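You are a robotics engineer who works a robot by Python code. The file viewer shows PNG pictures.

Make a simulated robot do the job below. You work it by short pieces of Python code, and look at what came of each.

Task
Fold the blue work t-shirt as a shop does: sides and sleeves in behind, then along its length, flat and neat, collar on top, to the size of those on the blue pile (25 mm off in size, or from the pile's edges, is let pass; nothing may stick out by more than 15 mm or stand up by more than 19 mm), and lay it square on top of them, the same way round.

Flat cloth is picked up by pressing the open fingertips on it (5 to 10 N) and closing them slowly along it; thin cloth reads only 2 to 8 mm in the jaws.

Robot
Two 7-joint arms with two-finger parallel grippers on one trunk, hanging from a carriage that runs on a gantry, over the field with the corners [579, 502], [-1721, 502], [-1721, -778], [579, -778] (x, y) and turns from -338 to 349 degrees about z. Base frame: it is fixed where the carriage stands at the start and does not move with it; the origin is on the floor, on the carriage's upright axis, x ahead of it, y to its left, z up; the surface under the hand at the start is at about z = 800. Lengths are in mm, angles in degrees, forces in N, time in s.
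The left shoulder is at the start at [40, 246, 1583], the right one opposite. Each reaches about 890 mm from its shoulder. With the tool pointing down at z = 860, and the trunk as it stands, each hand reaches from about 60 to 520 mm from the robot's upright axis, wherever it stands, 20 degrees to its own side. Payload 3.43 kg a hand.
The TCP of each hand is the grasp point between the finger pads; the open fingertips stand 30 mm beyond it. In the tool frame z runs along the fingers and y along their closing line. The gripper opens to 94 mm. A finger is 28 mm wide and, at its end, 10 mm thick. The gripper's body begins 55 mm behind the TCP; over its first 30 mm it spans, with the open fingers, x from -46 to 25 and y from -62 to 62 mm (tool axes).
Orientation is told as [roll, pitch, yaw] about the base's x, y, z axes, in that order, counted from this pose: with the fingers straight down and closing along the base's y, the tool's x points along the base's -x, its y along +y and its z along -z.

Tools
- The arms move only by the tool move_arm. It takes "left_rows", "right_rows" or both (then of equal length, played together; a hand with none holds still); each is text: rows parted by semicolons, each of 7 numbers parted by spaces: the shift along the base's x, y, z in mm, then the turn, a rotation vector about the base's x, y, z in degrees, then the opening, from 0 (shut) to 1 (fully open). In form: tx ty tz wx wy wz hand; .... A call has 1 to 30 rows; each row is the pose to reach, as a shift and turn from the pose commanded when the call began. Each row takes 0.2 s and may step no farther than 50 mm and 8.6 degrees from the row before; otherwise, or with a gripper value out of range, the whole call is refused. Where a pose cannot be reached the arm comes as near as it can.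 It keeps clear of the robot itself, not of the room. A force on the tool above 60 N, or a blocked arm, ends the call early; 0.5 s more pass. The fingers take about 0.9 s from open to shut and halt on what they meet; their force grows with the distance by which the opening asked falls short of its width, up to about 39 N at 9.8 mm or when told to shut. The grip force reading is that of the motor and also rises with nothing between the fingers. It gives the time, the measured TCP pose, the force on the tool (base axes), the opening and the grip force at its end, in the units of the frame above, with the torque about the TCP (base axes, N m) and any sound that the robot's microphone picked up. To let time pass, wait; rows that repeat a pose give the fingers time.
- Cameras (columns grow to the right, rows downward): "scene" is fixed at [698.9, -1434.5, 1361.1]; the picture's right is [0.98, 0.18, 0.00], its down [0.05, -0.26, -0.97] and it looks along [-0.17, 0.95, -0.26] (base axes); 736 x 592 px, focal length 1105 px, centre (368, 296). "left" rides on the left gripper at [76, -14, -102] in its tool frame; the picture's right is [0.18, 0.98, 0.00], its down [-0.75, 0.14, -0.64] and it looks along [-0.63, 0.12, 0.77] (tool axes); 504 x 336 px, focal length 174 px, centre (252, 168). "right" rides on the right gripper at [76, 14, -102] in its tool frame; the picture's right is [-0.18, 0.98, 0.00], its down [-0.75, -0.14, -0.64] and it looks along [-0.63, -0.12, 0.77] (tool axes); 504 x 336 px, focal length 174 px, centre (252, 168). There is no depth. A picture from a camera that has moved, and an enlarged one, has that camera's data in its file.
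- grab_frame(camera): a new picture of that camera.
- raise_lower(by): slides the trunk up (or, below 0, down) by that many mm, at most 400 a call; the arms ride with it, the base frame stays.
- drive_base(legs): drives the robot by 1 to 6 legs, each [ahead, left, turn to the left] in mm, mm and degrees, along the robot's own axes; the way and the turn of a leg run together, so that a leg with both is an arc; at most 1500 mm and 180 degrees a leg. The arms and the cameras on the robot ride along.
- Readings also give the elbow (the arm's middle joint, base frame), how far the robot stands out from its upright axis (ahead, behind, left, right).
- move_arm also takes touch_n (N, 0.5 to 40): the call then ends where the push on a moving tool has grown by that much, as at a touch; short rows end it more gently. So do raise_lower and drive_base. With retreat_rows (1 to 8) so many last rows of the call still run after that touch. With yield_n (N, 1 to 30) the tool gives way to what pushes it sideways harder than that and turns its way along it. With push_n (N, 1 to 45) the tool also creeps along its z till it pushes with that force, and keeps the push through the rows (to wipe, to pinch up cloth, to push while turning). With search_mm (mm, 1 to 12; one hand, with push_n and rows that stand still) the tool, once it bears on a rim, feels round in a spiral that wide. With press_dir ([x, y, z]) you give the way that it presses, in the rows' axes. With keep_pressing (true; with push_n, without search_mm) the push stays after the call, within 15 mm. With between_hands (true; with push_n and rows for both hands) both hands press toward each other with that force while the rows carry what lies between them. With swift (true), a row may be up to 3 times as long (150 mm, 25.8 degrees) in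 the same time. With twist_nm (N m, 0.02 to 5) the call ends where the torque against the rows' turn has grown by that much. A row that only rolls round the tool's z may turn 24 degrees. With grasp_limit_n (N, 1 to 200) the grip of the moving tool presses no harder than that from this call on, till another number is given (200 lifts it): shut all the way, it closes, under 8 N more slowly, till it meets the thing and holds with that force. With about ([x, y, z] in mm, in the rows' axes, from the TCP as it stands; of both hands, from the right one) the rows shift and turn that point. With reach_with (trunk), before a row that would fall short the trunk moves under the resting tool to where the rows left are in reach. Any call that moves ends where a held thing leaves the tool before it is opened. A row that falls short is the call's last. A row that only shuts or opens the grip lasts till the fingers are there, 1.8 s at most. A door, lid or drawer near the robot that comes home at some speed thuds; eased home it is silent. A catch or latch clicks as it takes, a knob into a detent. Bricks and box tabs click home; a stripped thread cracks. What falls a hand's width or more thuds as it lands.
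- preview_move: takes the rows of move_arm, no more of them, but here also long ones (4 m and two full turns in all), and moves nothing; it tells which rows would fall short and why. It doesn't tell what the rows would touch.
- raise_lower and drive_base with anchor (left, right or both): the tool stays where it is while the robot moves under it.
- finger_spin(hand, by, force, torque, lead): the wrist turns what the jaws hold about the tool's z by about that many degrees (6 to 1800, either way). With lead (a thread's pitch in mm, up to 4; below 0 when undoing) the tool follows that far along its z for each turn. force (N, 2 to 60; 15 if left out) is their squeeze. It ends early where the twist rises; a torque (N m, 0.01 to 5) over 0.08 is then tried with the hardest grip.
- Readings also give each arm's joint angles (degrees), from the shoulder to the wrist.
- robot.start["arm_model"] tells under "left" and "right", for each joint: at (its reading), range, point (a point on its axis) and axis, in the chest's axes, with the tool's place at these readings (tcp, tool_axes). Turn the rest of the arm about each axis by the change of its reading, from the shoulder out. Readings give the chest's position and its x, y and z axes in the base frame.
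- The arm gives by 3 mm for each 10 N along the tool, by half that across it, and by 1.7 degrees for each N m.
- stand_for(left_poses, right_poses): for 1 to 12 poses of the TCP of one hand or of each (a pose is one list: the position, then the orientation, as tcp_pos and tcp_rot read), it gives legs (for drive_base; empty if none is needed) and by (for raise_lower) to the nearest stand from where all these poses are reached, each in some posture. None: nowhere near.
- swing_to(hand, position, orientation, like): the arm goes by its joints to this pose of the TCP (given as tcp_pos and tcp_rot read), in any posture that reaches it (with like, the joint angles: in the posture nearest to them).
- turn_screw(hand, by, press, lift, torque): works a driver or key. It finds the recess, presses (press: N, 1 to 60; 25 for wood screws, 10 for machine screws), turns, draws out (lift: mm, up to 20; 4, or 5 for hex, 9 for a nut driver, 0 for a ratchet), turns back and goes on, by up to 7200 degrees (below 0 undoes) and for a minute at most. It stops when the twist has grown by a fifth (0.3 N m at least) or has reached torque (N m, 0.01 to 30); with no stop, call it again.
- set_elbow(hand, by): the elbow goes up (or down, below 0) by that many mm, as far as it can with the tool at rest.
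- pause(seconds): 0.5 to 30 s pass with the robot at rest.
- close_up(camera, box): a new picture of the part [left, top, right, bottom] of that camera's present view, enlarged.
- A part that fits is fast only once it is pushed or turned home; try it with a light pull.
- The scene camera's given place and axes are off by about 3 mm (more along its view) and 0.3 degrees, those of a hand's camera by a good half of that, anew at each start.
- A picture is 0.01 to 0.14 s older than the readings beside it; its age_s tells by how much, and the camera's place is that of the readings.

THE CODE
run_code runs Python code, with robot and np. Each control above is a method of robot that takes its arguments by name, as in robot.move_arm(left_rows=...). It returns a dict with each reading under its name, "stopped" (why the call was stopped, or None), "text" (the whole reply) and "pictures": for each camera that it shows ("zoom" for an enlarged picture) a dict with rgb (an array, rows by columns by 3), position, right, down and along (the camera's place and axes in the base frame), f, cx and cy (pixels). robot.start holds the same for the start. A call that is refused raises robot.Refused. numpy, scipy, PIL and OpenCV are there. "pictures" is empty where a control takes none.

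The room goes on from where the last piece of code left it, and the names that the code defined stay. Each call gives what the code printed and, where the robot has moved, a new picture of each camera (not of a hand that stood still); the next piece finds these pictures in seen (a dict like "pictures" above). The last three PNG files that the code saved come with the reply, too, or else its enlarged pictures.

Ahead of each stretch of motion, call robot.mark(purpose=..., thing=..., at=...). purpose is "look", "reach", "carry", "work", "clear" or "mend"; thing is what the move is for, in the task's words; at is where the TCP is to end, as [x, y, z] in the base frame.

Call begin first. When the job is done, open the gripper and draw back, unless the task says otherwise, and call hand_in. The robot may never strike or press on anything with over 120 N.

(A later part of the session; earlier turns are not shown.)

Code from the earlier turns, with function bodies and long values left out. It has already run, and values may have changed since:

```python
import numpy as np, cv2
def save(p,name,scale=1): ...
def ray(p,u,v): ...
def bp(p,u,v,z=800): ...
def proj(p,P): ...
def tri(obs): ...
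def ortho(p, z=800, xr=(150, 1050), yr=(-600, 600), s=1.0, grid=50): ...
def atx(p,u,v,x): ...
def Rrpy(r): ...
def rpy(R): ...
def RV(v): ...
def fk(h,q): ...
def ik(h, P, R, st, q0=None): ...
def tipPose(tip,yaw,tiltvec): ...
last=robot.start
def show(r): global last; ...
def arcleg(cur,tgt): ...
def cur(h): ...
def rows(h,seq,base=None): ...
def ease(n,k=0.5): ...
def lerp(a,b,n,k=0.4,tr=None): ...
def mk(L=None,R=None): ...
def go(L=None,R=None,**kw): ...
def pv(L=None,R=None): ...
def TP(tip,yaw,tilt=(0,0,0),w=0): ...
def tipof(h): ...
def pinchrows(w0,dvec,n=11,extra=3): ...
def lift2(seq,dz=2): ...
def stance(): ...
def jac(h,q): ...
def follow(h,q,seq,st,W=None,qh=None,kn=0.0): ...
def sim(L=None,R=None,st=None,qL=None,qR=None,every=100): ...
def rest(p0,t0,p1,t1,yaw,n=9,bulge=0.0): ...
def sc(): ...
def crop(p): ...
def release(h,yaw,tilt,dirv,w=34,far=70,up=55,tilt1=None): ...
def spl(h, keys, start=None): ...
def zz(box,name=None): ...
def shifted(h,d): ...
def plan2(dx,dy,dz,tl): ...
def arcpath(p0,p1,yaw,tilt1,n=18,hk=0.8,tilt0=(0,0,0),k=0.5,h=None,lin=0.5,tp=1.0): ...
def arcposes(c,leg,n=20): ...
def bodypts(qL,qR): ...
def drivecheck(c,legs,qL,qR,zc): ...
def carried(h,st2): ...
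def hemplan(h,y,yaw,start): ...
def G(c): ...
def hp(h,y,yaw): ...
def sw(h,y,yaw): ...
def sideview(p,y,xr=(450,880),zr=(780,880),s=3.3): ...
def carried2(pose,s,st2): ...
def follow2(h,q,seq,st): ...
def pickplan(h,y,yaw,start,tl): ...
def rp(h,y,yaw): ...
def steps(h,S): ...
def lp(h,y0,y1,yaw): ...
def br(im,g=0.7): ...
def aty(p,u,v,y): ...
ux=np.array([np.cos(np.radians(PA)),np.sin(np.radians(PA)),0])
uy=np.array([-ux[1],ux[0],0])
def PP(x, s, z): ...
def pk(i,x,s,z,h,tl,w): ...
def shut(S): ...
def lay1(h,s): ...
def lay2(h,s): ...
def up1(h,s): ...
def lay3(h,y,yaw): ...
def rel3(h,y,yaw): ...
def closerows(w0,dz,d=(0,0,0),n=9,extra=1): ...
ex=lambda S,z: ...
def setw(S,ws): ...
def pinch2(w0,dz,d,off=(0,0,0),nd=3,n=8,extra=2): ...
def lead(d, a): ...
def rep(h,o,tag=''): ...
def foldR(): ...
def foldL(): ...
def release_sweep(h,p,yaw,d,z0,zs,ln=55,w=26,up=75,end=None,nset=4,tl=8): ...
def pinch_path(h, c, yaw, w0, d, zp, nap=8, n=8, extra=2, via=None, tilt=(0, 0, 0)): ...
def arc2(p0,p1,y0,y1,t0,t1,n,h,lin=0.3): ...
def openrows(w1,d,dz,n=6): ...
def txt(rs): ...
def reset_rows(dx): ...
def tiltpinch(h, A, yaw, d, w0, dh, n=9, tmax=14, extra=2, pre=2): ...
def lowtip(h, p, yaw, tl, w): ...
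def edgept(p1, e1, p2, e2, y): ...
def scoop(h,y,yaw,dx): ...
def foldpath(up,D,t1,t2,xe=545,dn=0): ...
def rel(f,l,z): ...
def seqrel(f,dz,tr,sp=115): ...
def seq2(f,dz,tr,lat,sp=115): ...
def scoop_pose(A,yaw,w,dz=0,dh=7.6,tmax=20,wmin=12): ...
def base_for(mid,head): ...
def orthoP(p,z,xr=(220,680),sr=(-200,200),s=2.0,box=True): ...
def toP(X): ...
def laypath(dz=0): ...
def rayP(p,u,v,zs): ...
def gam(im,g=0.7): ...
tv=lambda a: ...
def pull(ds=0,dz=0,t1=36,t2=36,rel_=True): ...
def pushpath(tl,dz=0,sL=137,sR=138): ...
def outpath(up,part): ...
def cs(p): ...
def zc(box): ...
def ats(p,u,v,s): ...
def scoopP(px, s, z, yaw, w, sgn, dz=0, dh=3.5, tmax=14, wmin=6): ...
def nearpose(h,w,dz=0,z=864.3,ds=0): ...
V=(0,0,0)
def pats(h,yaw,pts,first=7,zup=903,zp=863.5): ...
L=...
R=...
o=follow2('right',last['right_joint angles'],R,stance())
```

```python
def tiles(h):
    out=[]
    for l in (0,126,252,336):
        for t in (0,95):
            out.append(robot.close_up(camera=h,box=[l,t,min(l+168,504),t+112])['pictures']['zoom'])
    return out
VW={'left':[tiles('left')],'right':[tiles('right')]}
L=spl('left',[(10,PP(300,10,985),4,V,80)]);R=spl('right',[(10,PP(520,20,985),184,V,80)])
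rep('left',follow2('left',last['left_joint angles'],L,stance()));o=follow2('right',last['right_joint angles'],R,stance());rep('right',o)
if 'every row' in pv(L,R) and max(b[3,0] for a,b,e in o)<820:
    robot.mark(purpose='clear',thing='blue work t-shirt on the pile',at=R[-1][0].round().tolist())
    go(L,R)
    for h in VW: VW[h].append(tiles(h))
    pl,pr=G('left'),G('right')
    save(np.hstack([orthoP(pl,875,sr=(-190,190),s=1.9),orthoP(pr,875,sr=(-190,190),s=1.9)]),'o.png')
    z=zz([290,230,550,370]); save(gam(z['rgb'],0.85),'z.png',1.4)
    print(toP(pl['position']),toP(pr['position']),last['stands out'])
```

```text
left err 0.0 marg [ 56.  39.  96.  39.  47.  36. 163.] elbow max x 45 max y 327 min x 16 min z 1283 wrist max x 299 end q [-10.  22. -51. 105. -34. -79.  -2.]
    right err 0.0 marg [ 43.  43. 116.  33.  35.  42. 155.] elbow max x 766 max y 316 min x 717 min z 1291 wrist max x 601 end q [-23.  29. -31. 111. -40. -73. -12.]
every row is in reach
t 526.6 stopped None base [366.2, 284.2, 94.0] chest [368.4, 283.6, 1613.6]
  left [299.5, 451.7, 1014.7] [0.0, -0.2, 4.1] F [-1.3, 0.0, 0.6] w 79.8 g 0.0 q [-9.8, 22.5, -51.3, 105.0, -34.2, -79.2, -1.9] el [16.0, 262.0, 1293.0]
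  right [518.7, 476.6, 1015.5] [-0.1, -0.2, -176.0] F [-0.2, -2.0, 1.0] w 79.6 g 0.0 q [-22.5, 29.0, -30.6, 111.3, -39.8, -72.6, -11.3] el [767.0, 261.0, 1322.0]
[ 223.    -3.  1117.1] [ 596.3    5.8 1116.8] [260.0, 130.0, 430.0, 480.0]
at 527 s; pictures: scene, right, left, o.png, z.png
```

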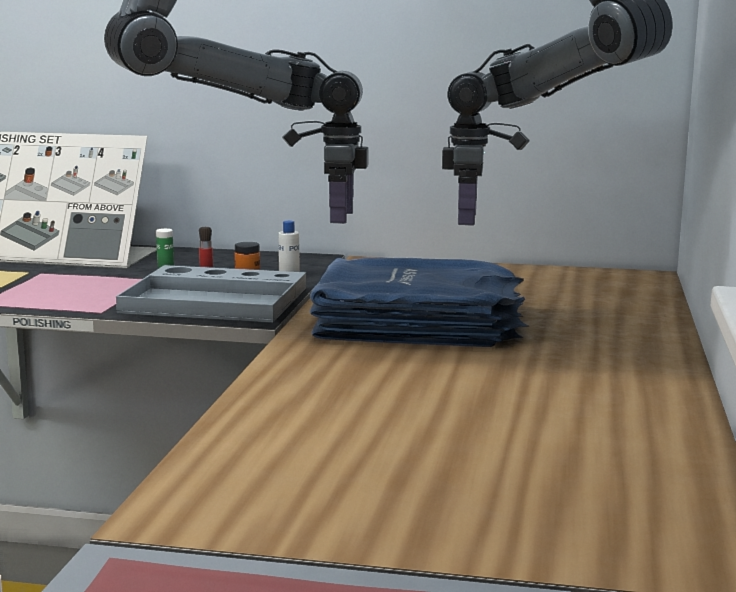

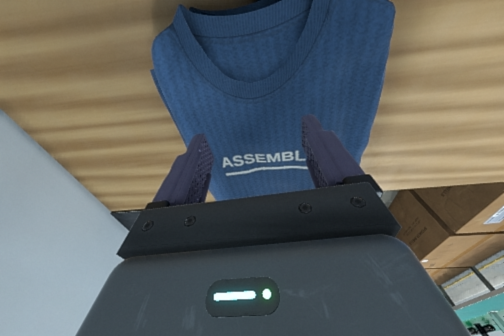

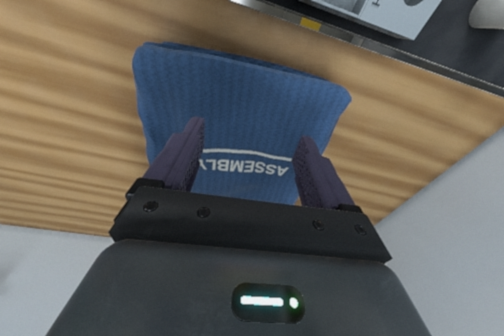

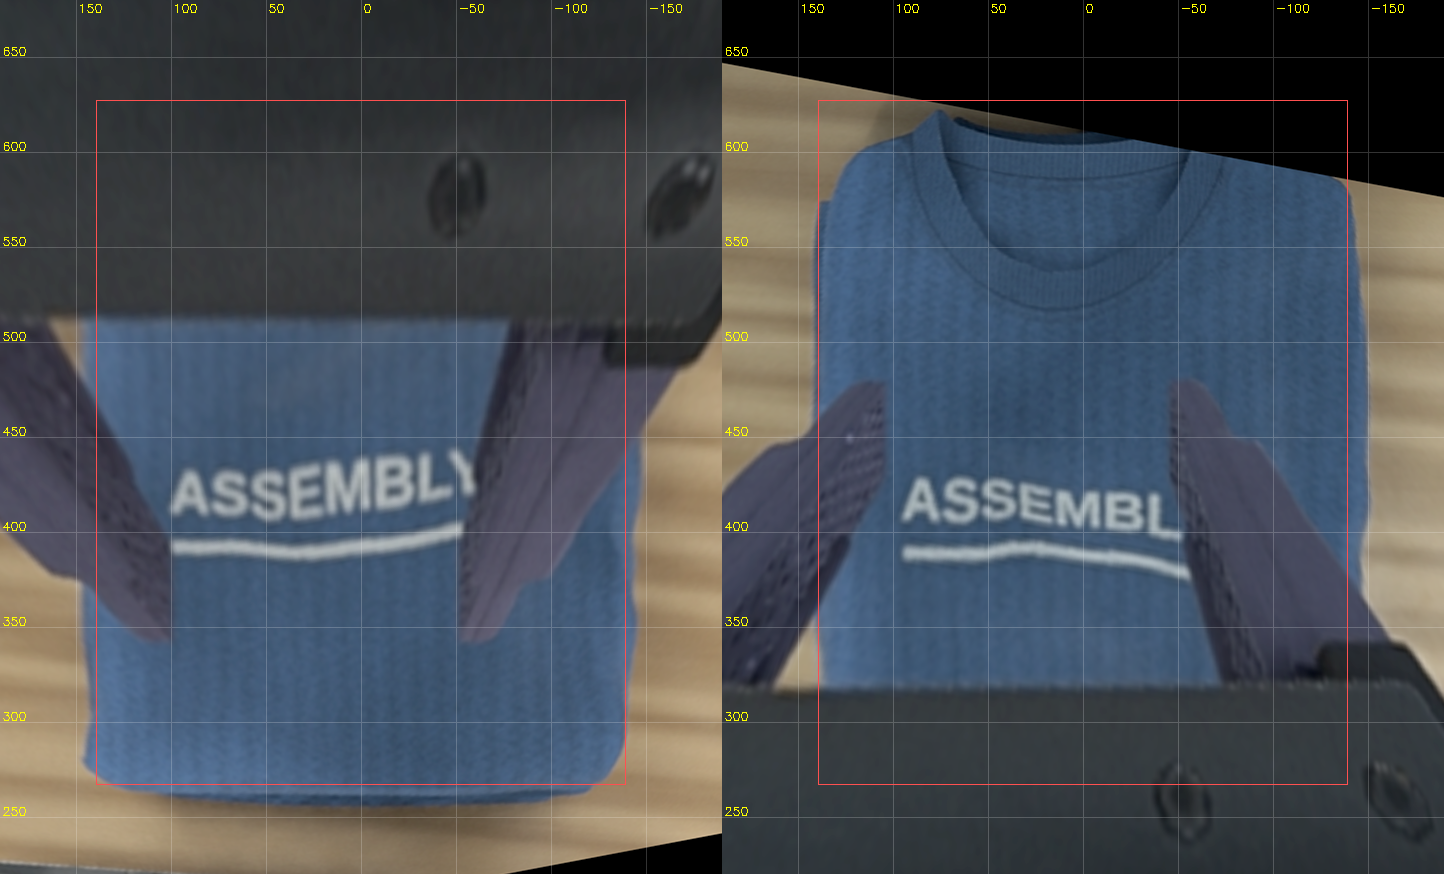

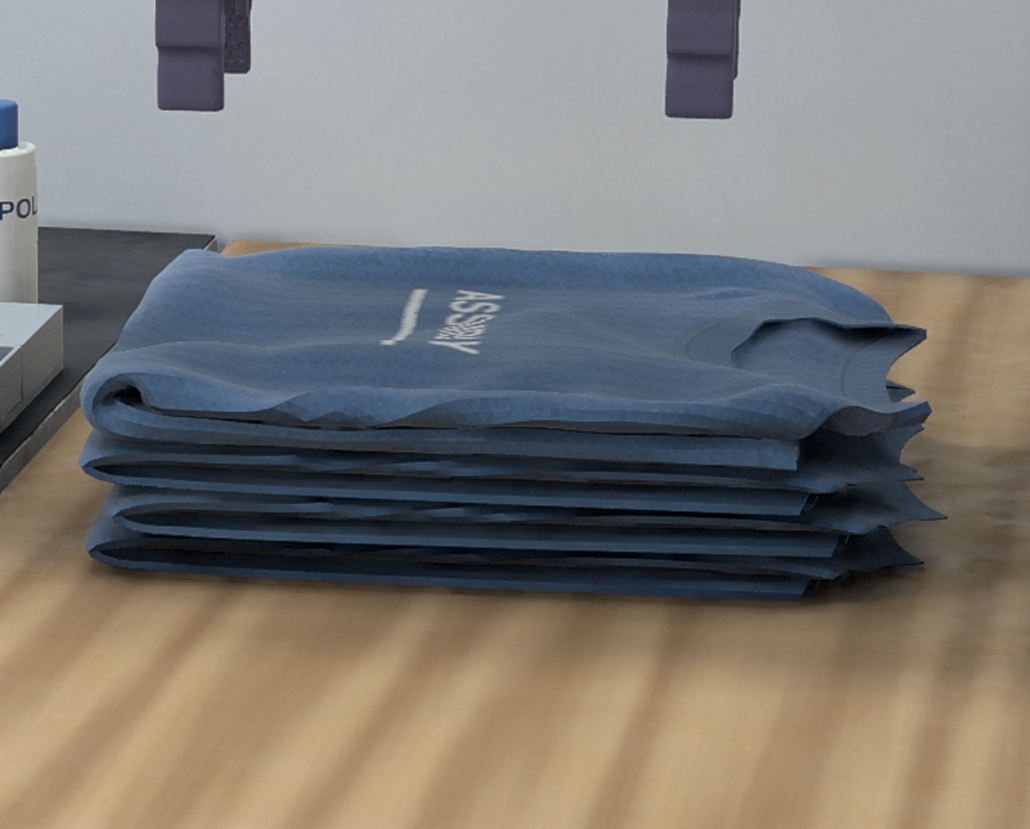

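```python
xs=np.arange(640,250,-1.);ss=np.arange(165,-165,-1.)
X,S_=np.meshgrid(xs,ss,indexing='ij')
B0=np.array([400,448,0])+ux*((X-400)/ux[0])[...,None]+uy*S_[...,None]
def mosaic(ts,z):
    P=B0+[0,0,z];acc=np.zeros(X.shape);wt=np.zeros(X.shape)
    for p in ts:
        uv=proj(p,P).astype(np.float32);H,W=p['rgb'].shape[:2]
        rgb=p['rgb'].astype(np.float32)
        if 'g' not in p:
            g=cv2.GaussianBlur(rgb.mean(2),(0,0),1.0);p['g']=np.log(g+1)
            m=cv2.GaussianBlur(rgb,(0,0),1.5);p['m']=cv2.erode((((m[...,2]>m[...,0]*1.25)&(m[...,1]>m[...,0]*1.15))|((m.min(2)>110)&(m[...,2]>=m[...,0]))).astype(np.float32),np.ones((5,5)))
        g=cv2.remap(p['g'],uv[...,0]-.5,uv[...,1]-.5,cv2.INTER_LINEAR);m=cv2.remap(p['m'],uv[...,0]-.5,uv[...,1]-.5,cv2.INTER_LINEAR)
        w=np.clip(np.minimum(np.minimum(uv[...,0],W-uv[...,0]),np.minimum(uv[...,1],H-uv[...,1]))/30,0,1)*(m>0.9)
        hp=g-cv2.GaussianBlur(g*(w>0),(0,0),5)/np.maximum(cv2.GaussianBlur((w>0).astype(np.float32),(0,0),5),1e-3)
        acc+=w*hp;wt+=w
    return (acc/np.maximum(wt,1e-6)).astype(np.float32),(wt>0.05).astype(np.float32)
zs_=np.arange(860,906,1.);res={}
bl=lambda a:cv2.GaussianBlur(a,(0,0),6)
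for h in VW:
    C=[]
    for z in zs_:
        a,ma=mosaic(VW[h][0],z);b,mb=mosaic(VW[h][1],z);m=ma*mb
        c=bl(a*b*m)/np.sqrt(np.maximum(bl(a*a*m)*bl(b*b*m),1e-12));c[bl(m)<0.5]=-1;C.append(c)
    C=np.array(C);res[h]=(zs_[C.argmax(0)],C.max(0))
ims=[]
for h in VW:
    Z,c=res[h];im=cv2.applyColorMap(np.clip((Z-860)/45*255,0,255).astype(np.uint8),cv2.COLORMAP_JET)[...,::-1].copy();im[c<0.5]=0;ims.append(im)
    ok=c>0.6;print(h,'cover',ok.sum(),'z pct',np.percentile(Z[ok],[5,50,90,99,99.8]))
save(np.hstack(ims),'hm.png',2)
Zc=np.where(res['left'][1]>res['right'][1],res['left'][0],res['right'][0]);Cc=np.maximum(res['left'][1],res['right'][1])
print('     ',' '.join('%4d'%s for s in ss[35:300:18]))
for i in range(30,375,18): print('%4d '%xs[i],' '.join(('%4d'%(Zc[i,j]-857) if Cc[i,j]>0.5 else '   .') for j in range(35,300,18)))
```

```text
left cover 30806 z pct [867. 878. 886. 889. 903.]
right cover 51845 z pct [860. 875. 884. 886. 887.]
       130  112   94   76   58   40   22    4  -14  -32  -50  -68  -86 -104 -122
 610     .    .    9   11    3    3    .    .    .    .    .    .    .    .    .
 592     .   14   10   12   12    3    3    3    3    3    7    7    .    .    .
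 574    20   19   16   16   17    8    4    4    4   12   10   16   20   26    .
 556    22   24   20   20   19   18    9    9   10   13   19   21   26   28    3
 538    25   23   20   19   18   16   12   10   10   16   20   25   25   23   26
 520    25   19   18   17   17   15   13   13   14   18   24   25   22   21   24
 502     .   18   17   17   17   15   14   15   19   23   26   27   25   22   24
 484     .   18   17   17   17   16   18   21   24   25   26   29   27   24   25
 466     .    .   17   17   18   20   23   25   26   28    .    .   28   24   25
 448     .    .   17   17   18   22   26   27   28   29   32    .    .   25   25
 430     .    .   17   18   17   16   21   24   25   29   34    .    .    .   25
 412     .    .   17   18   19    .   20   22   23   25   19    .    .    .   27
 394     .    .   17   17   16   16   18   20   22   26    .    .    .    .   29
 376     .    .   16   16   16   15   11   14   21   25   22    .    .   22   28
 358     .    .   19   20   19   17   15   17   21   23    .    .   25   22   24
 340     .    .   20   20   19   17   14   14   18   23   26   29   26   23   25
 322     .    .   23   22   20   17   13   12   14   21   28   30    .   26   28
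 304     .    .   26   26   24   18   13   11   13   18   28   31   31   31    .
 286    26   26   28   29   27   24    .   32   14   16   24   29   32    .    .
 268     .   24    7    8   12   12   11   10    9   11   10    9    9    9    .
at 527 s; pictures: hm.png
```

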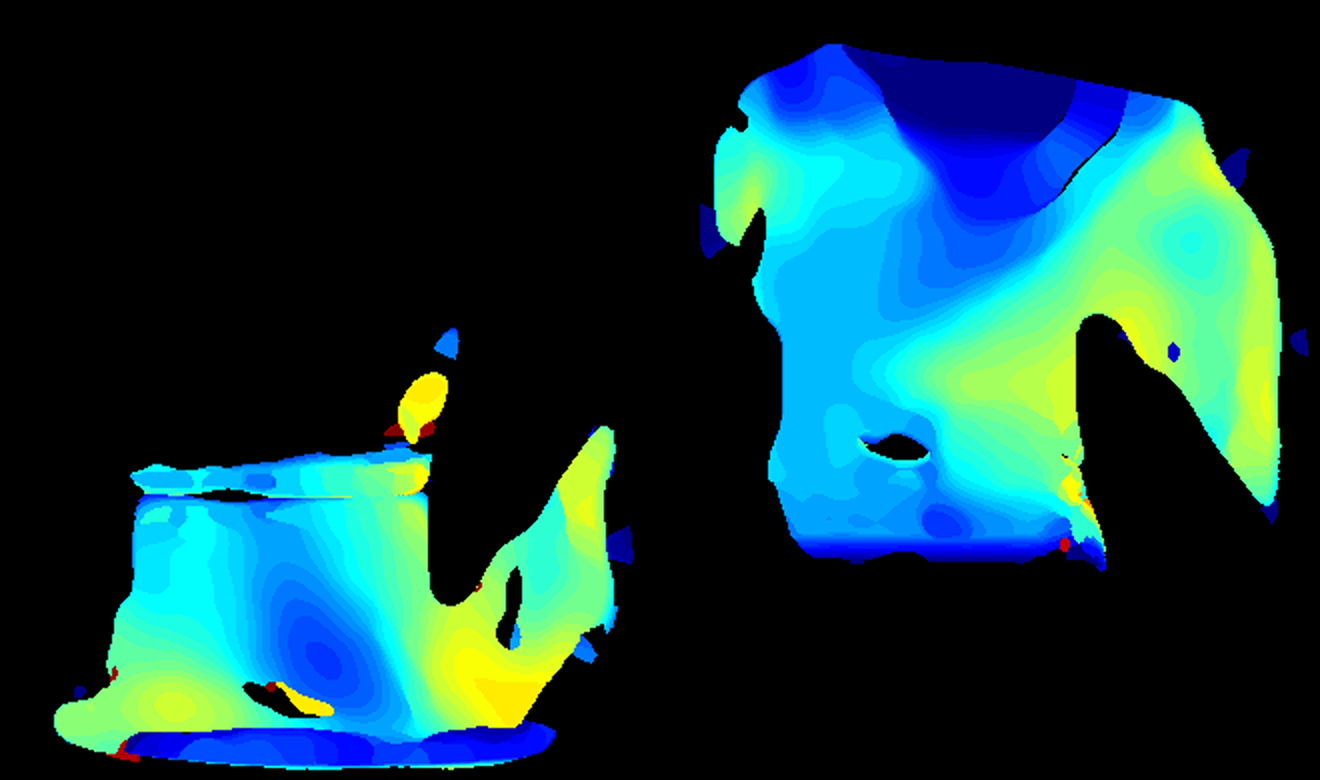

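```python
b0=last['robot x, y, heading'];leg=arcleg(b0,[355,b0[1]-300,b0[2]])
drivecheck(b0,[leg],last['left_joint angles'],last['right_joint angles'],1614)
robot.mark(purpose='clear',thing='blue work t-shirt on the pile',at=[508,177,1015])
show(robot.drive_base(legs=[leg]))
z=zz([100,200,560,370]); save(gam(z['rgb'],0.85),'z.png',1.5)
a=robot.close_up(camera='right',box=[0,0,260,220])['pictures']['zoom'];save(gam(a['rgb'],0.85),'a.png',2)
```

```text
base x 355.0 366.0 y -16.0 284.0
   left_elbow max x [  14.  264. 1293.] max y 264.0 end [   2.  -36. 1293.]
   left_wrist max x [ 297.  452. 1205.] max y 452.0 end [ 286.  152. 1205.]
   left_tip max x [298. 452. 985.] max y 452.0 end [287. 152. 985.]
   left_cam max x [ 203.  446. 1117.] max y 446.0 end [ 192.  146. 1117.]
   right_elbow max x [ 765.  261. 1323.] max y 261.0 end [ 754.  -39. 1323.]
   right_wrist max x [ 518.  476. 1206.] max y 476.0 end [ 507.  176. 1206.]
   right_tip max x [518. 477. 986.] max y 477.0 end [506. 177. 986.]
   right_cam max x [ 613.  483. 1118.] max y 483.0 end [ 602.  183. 1118.]
t 528.9 stopped None base [360.7, -17.8, 94.4] chest [359.5, -21.0, 1613.6]
  left [290.9, 147.0, 1014.6] [-0.1, -0.2, 4.0] F [0.5, -1.1, 1.2] w 79.8 g 0.2 q [-9.9, 22.4, -51.2, 105.0, -34.3, -79.2, -2.0] el [7.0, -43.0, 1293.0]
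  right [510.2, 171.1, 1015.1] [-0.1, -0.2, -176.1] F [-0.2, 0.8, 0.0] w 79.6 g 0.0 q [-22.5, 29.0, -30.7, 111.3, -39.7, -72.6, -11.3] el [759.0, -44.0, 1322.0]
at 529 s; pictures: scene, right, left, z.png, a.png
```

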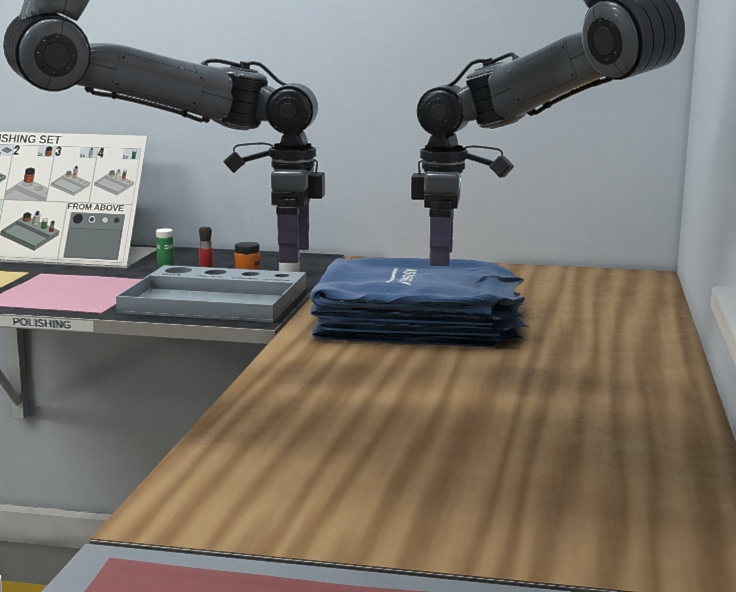

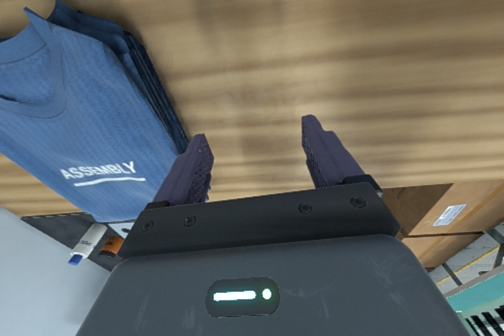

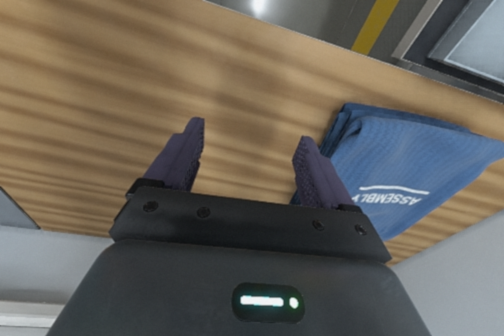

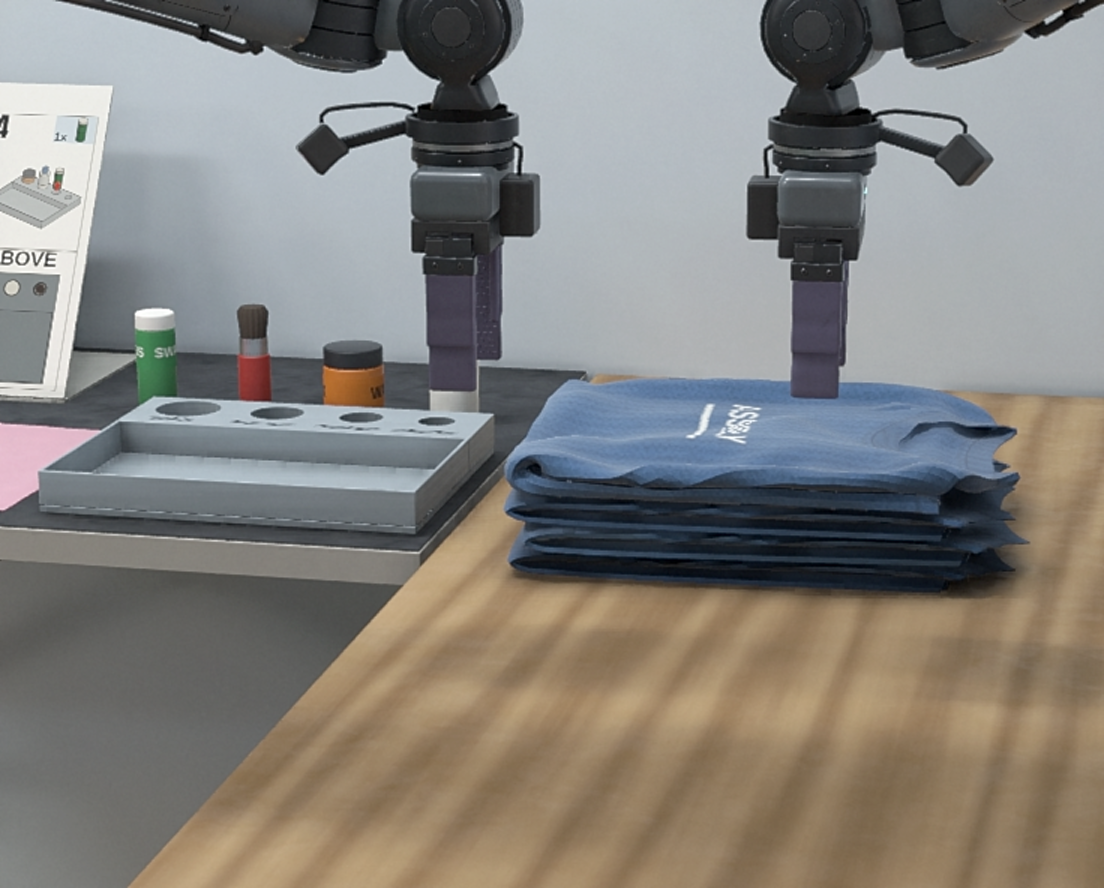

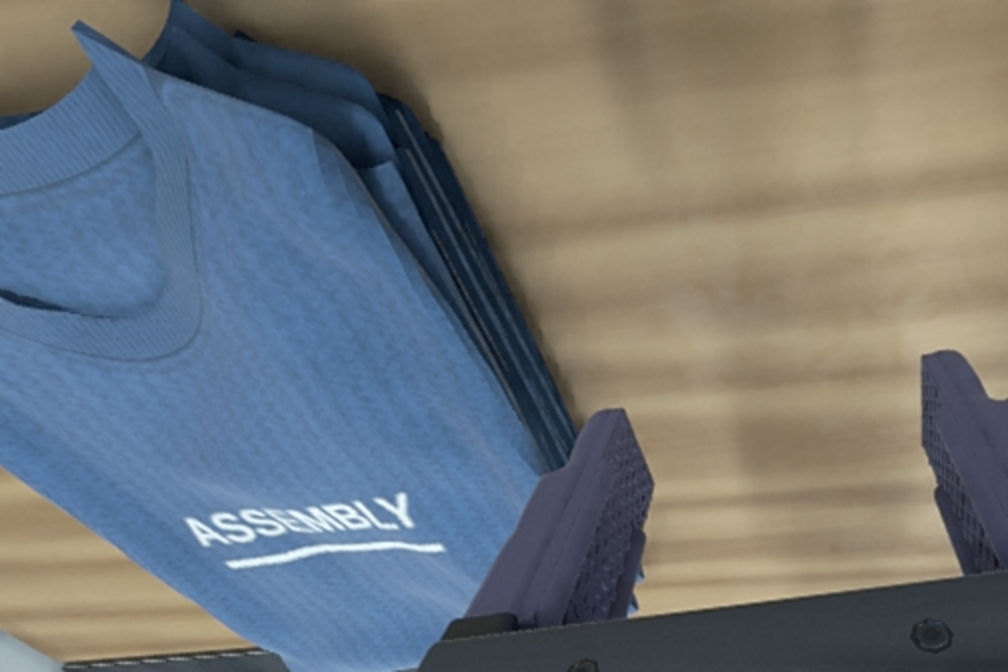

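Request:
hand_in()

```text
Handed in.
```

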